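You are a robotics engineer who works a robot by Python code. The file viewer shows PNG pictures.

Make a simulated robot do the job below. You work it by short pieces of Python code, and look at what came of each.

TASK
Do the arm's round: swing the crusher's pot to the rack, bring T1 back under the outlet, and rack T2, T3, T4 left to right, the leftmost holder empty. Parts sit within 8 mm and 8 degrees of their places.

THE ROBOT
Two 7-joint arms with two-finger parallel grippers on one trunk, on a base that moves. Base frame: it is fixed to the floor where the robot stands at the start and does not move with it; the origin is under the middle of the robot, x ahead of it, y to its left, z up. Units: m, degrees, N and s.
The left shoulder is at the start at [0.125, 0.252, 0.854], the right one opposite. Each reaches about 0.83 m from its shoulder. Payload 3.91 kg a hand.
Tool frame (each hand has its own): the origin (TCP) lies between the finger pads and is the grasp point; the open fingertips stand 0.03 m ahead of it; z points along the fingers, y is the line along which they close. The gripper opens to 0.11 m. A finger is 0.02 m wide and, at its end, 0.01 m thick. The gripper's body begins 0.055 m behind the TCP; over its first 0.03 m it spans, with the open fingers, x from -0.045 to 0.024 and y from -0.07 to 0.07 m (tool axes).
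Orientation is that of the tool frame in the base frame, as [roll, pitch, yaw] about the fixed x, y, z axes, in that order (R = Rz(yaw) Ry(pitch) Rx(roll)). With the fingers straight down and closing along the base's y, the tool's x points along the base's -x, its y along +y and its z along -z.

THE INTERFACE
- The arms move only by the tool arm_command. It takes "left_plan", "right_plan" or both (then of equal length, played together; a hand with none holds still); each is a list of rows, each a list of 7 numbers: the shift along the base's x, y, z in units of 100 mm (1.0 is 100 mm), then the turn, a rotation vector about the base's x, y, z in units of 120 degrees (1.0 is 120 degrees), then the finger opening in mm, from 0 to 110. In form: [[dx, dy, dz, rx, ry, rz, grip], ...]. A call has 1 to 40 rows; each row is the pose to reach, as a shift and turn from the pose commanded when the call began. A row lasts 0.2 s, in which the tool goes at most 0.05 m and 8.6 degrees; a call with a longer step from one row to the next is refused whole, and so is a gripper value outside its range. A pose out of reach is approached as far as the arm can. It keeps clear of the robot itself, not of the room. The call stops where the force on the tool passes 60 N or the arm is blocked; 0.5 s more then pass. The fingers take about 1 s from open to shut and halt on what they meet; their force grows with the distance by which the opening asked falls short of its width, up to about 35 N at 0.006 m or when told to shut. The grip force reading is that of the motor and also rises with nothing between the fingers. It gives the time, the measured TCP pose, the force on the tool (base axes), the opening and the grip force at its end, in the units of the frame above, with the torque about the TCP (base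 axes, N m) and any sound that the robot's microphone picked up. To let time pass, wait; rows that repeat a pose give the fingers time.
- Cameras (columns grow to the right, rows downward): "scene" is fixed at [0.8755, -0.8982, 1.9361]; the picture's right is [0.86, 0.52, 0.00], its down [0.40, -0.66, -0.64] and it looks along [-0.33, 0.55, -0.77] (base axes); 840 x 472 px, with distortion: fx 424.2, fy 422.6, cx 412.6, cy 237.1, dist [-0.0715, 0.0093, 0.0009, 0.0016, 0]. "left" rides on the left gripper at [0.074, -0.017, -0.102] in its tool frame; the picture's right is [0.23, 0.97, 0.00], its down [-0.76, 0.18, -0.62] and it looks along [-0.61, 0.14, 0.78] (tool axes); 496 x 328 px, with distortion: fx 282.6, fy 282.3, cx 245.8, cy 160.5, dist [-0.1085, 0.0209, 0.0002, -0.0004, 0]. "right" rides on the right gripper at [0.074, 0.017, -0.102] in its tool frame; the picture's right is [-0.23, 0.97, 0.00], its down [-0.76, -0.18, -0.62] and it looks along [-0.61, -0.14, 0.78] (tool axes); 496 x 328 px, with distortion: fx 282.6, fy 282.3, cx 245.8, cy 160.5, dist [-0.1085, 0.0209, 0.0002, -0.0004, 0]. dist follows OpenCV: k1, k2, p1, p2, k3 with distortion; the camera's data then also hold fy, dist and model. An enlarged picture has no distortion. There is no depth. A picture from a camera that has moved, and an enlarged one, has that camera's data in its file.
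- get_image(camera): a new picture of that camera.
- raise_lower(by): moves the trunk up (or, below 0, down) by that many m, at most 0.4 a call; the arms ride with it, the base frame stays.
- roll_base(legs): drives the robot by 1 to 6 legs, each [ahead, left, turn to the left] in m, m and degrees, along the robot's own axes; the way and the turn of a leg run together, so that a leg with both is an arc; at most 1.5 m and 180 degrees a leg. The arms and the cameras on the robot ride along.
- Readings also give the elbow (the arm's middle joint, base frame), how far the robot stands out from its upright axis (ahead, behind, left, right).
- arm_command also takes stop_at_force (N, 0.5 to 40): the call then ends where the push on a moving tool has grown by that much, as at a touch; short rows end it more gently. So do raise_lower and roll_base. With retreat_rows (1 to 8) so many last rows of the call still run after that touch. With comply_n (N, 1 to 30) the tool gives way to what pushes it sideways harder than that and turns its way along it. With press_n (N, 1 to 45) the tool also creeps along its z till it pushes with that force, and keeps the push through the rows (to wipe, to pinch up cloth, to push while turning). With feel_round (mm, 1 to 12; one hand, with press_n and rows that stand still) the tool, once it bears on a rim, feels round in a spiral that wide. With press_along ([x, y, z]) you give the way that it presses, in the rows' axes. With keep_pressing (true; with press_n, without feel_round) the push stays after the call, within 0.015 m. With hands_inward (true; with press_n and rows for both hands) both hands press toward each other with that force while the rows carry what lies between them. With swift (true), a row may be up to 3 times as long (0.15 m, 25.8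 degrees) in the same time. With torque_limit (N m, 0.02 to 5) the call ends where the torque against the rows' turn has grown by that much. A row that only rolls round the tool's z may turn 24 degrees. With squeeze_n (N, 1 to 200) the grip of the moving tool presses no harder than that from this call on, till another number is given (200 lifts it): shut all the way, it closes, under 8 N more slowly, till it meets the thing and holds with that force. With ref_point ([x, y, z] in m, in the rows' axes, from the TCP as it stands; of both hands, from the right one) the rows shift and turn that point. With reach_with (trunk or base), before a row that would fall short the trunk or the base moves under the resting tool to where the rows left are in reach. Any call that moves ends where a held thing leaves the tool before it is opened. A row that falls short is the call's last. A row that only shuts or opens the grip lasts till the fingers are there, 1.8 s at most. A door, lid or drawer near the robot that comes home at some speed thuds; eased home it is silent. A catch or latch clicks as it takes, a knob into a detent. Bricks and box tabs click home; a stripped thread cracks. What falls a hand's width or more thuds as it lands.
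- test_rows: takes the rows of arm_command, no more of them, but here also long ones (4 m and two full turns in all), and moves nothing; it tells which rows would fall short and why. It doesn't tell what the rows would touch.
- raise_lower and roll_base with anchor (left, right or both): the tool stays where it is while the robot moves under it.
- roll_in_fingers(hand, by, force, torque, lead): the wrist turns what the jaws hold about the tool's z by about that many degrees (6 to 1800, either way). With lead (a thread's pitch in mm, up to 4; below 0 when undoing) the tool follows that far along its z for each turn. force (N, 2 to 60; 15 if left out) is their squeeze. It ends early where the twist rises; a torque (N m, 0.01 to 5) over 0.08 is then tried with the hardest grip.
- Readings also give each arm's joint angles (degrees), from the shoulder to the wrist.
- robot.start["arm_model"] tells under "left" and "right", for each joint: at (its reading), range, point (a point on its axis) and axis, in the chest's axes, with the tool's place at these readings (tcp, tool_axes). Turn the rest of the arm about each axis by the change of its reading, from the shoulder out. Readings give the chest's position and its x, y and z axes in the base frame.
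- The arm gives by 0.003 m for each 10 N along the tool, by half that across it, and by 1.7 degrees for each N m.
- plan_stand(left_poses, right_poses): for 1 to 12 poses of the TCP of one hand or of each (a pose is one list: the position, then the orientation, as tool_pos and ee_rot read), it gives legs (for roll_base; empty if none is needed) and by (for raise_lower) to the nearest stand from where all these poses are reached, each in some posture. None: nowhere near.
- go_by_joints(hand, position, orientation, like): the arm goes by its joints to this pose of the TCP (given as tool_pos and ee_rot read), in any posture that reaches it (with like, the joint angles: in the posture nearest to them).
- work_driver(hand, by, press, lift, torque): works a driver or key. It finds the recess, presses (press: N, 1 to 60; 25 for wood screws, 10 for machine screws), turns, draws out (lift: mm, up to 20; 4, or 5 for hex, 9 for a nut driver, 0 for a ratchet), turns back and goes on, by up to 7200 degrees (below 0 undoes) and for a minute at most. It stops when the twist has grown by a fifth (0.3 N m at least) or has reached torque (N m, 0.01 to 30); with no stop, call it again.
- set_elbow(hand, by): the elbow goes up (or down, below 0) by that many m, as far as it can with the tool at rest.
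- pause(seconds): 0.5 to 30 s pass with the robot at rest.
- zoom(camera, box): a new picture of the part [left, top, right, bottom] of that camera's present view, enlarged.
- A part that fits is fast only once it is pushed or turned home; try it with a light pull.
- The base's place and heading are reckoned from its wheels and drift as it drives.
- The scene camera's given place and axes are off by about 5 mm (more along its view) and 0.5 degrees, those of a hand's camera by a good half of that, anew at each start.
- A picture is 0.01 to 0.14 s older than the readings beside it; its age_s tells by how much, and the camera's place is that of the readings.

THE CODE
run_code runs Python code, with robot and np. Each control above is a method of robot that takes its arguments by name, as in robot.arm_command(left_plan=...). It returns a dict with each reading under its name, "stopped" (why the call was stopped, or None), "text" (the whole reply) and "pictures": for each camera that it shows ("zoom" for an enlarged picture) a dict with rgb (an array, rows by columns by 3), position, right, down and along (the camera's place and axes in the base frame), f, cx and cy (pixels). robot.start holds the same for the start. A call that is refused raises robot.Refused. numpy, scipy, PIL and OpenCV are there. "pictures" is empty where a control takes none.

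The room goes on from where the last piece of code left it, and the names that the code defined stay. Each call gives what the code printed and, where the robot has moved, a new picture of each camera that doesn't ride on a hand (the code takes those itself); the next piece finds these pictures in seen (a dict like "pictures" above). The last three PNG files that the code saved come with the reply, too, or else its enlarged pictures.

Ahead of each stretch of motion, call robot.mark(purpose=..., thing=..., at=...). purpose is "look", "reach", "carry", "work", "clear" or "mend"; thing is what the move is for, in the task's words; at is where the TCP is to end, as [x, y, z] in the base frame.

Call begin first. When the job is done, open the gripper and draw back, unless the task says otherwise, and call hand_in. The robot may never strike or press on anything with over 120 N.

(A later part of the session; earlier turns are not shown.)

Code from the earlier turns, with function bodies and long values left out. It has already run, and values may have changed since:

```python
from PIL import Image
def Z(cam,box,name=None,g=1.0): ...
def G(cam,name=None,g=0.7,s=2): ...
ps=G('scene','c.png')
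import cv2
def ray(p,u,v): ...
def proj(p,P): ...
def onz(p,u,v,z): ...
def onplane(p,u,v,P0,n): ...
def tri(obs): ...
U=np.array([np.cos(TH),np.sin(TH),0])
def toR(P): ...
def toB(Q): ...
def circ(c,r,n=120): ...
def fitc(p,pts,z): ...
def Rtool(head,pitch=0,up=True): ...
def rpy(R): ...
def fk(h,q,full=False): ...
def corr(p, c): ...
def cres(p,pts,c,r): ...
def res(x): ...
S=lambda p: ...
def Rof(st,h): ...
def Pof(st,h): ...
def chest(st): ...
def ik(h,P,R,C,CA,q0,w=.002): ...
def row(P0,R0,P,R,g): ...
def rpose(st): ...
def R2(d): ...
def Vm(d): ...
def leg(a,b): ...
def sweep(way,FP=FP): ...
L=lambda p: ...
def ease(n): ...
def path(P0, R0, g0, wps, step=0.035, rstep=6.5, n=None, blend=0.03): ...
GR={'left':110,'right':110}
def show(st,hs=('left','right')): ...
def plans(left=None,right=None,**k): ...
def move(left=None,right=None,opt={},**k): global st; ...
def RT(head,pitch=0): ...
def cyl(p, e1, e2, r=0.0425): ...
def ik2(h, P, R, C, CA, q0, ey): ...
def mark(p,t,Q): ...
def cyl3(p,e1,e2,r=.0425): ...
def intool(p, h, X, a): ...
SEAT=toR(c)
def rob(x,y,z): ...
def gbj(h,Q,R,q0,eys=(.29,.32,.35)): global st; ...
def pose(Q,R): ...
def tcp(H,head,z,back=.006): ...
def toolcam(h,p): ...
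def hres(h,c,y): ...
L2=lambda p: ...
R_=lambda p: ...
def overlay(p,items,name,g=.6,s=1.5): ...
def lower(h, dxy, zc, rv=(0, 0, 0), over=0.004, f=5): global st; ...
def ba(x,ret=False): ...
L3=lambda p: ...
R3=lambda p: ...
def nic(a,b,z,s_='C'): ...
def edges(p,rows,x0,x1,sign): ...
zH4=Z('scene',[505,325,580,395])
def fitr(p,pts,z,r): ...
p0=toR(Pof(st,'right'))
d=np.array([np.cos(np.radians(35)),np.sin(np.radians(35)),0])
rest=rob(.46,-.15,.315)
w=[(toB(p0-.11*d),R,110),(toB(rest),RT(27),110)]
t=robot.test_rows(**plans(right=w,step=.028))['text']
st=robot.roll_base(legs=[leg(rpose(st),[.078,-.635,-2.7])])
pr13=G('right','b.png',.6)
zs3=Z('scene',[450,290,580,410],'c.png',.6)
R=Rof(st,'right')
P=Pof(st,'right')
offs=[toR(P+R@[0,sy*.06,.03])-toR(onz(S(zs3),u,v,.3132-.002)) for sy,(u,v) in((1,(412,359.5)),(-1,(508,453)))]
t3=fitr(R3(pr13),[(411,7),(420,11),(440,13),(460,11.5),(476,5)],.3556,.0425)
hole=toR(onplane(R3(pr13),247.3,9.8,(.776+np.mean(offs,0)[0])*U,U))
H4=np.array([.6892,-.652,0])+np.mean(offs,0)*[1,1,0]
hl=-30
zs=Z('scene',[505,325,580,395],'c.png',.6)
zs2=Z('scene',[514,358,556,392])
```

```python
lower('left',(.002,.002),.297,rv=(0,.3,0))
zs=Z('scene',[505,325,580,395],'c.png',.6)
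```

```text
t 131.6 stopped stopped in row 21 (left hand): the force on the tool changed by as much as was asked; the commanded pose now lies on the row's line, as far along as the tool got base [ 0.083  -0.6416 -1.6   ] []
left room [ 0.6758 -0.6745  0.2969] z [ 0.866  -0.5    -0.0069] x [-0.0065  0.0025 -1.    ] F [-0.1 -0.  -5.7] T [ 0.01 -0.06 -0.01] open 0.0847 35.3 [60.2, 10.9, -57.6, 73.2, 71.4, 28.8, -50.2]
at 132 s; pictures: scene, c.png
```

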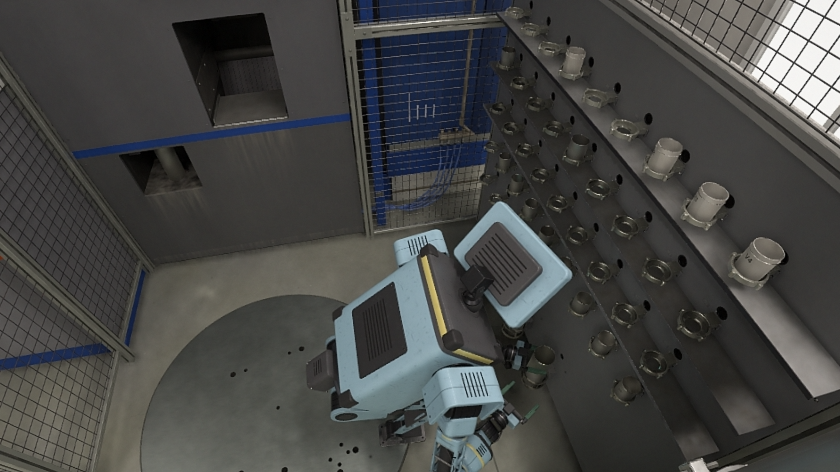

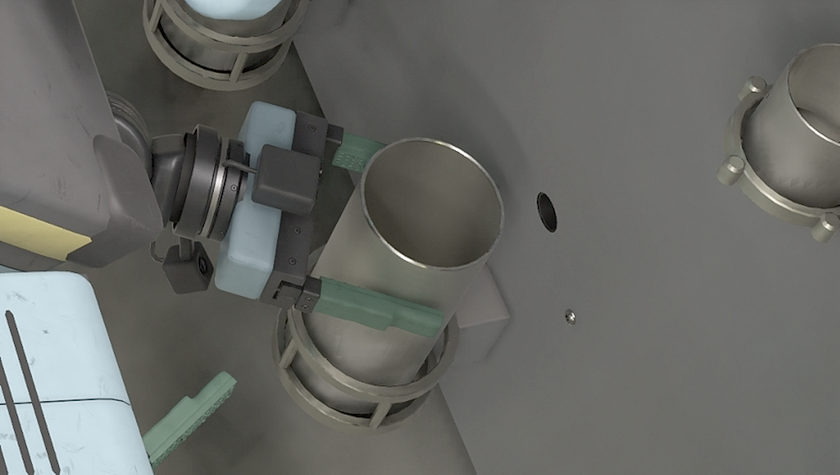

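```python
p0=toR(Pof(st,'left'));R=Rof(st,'left');d=np.array([np.cos(np.radians(-30)),np.sin(np.radians(-30)),0])
rest=rob(.46,.13,.315)
w=[(toB(p0-.105*d),R,110),(toB(rest),RT(-30),110)]
t=robot.test_rows(**plans(left=w,step=.028))['text'];print(rest,t);assert 'every row' in t
mark('clear','T4',rest-[.2,0,0])
st=robot.arm_command(left_plan=[[0,0,0,0,0,0,110]]);GR['left']=110
move(left=w,step=.028)
st=robot.roll_base(legs=[[-.25,0,0]]);show(st)
ze=Z('scene',[455,200,575,395],'a.png',.6)
pl14=G('left','b.png',.6);pr14=G('right','c.png',.6)
```

```text
[ 0.5464 -0.5245  0.315 ] every row is in reach
t 134.3 stopped None base [ 0.083  -0.6416 -1.6   ] []
left room [ 0.5461 -0.5248  0.319 ] z [ 0.8634 -0.5045  0.0038] x [ 0.0004 -0.007  -1.    ] F [ 0.2 -0.1  0.2] T [ 0.01 -0.01 -0.02] open 0.1092 0.0 [40.5, 39.0, -55.5, 102.4, 68.5, 36.4, -46.2]
t 136.0 stopped None base [-0.1722 -0.6336 -1.6   ] []
left room [ 0.2909 -0.5165  0.3194] z [ 0.8651 -0.5015  0.0057] x [ 0.0029 -0.0064 -1.    ] F [-0.4  0.3  1.2] T [0.03 0.02 0.  ] open 0.1092 0.2 [40.5, 38.9, -55.6, 102.3, 68.5, 36.6, -46.3]
right room [ 0.2788 -0.802   0.3155] z [ 0.8854  0.4648 -0.0013] x [-0.0006 -0.0017 -1.    ] F [-0.3  0.6 -0.7] T [-0.03 -0.   -0.03] open 0.1098 0.0 [28.0, 32.5, -35.8, 102.0, 39.5, 25.1, -23.7]
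at 136 s; pictures: scene, a.png, b.png, c.png
```

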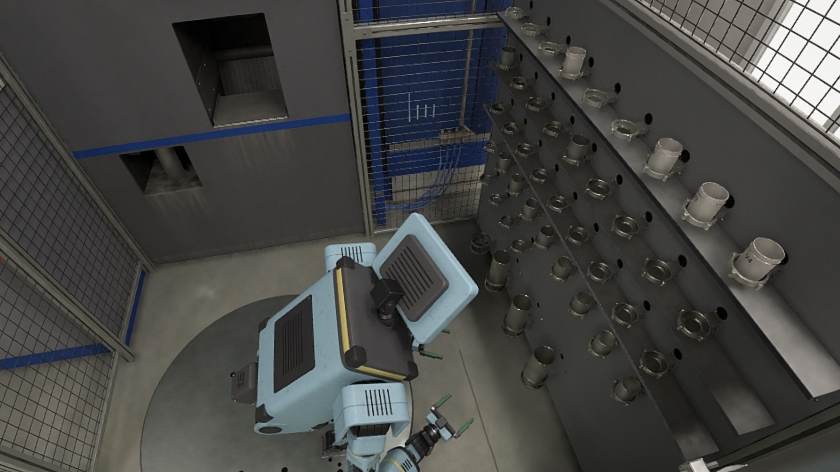

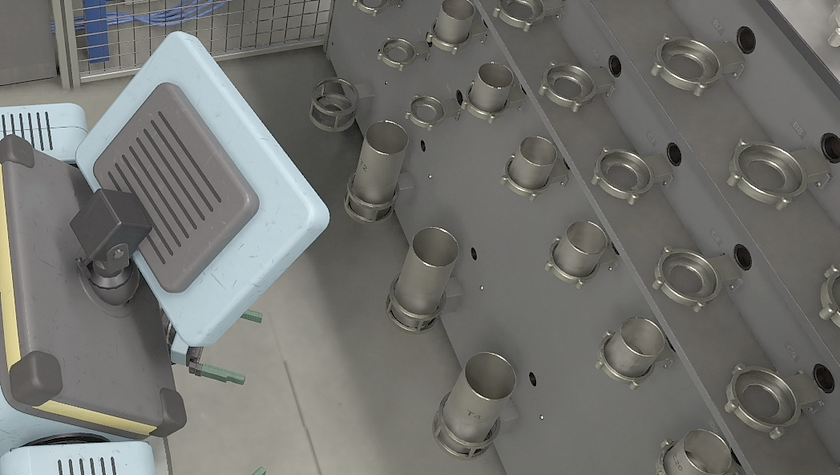

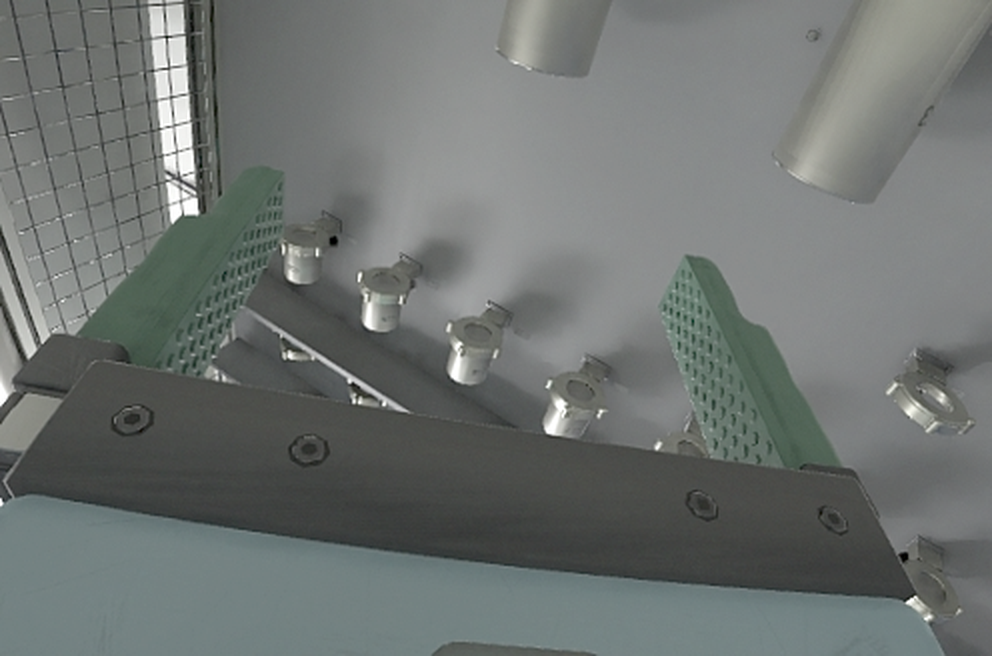

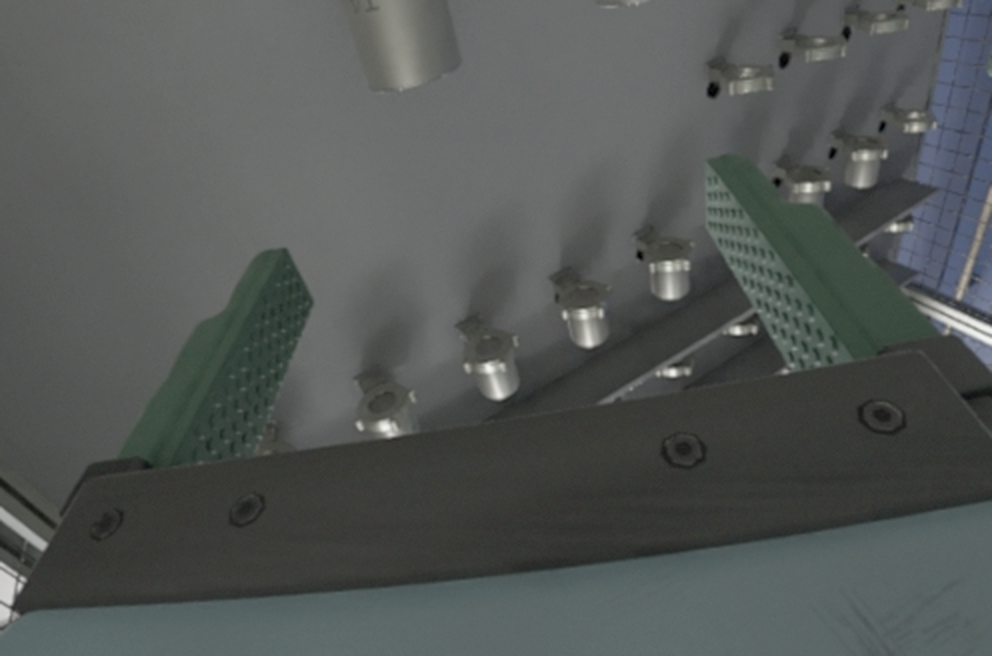

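```python
ims=[]
for box,v in(([470,245,525,298],-.1435),([490,288,545,342],-.399),([510,340,566,394],-.651)):
    p=Z('scene',box);overlay(S(p),[([.6888,v,.353],.0423,'red')],'t.png',s=1);ims.append(np.array(Image.open('t.png'))[:,230:630])
import os;os.remove('t.png')
Image.fromarray(np.hstack(ims)).save('a.png')
p=Z('scene',[145,155,200,195]);overlay(S(p),[(SEAT,.0425,'lime'),(SEAT,.0553,'red')],'b.png',.5)
pe=G('scene');dd=np.abs(cv2.GaussianBlur(pe['rgb'].astype(float)-ps['rgb'],(0,0),1)).mean(2)
Image.fromarray(np.clip(dd*6,0,255).astype(np.uint8)).save('c.png')
```

```text
at 136 s; pictures: a.png, b.png, c.png
```

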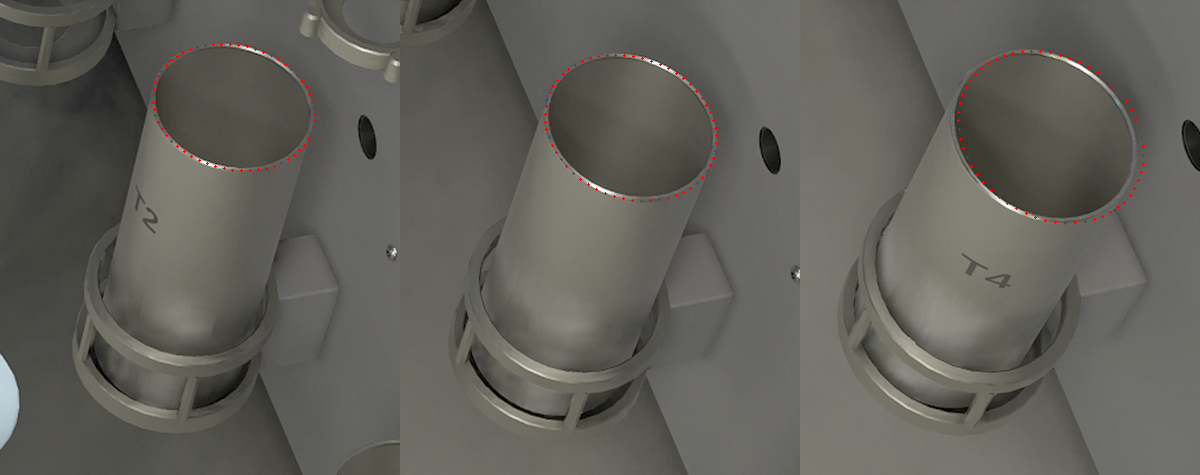

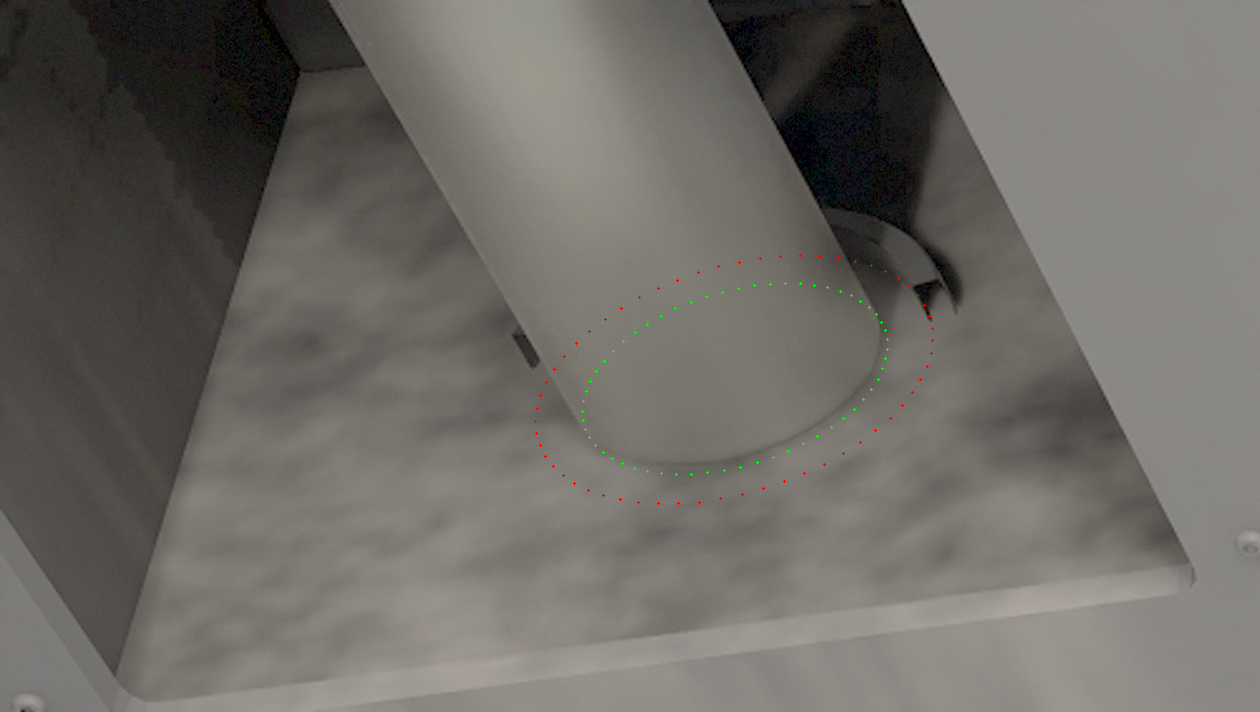

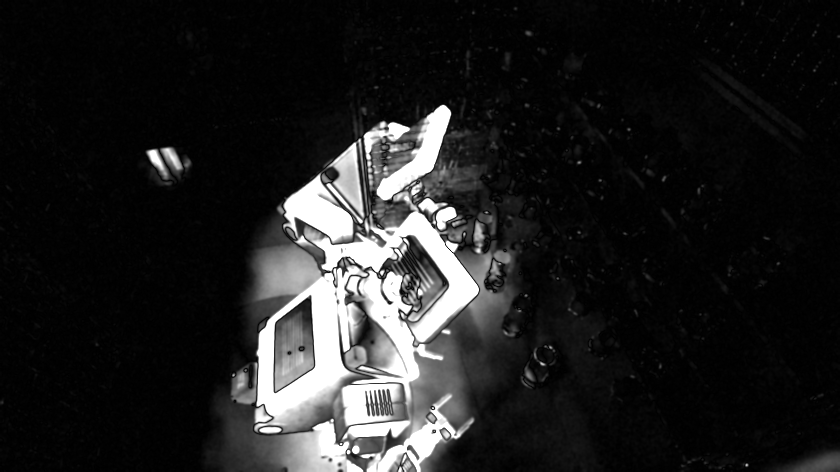

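Request:
hand_in()

```text
Handed in.
```

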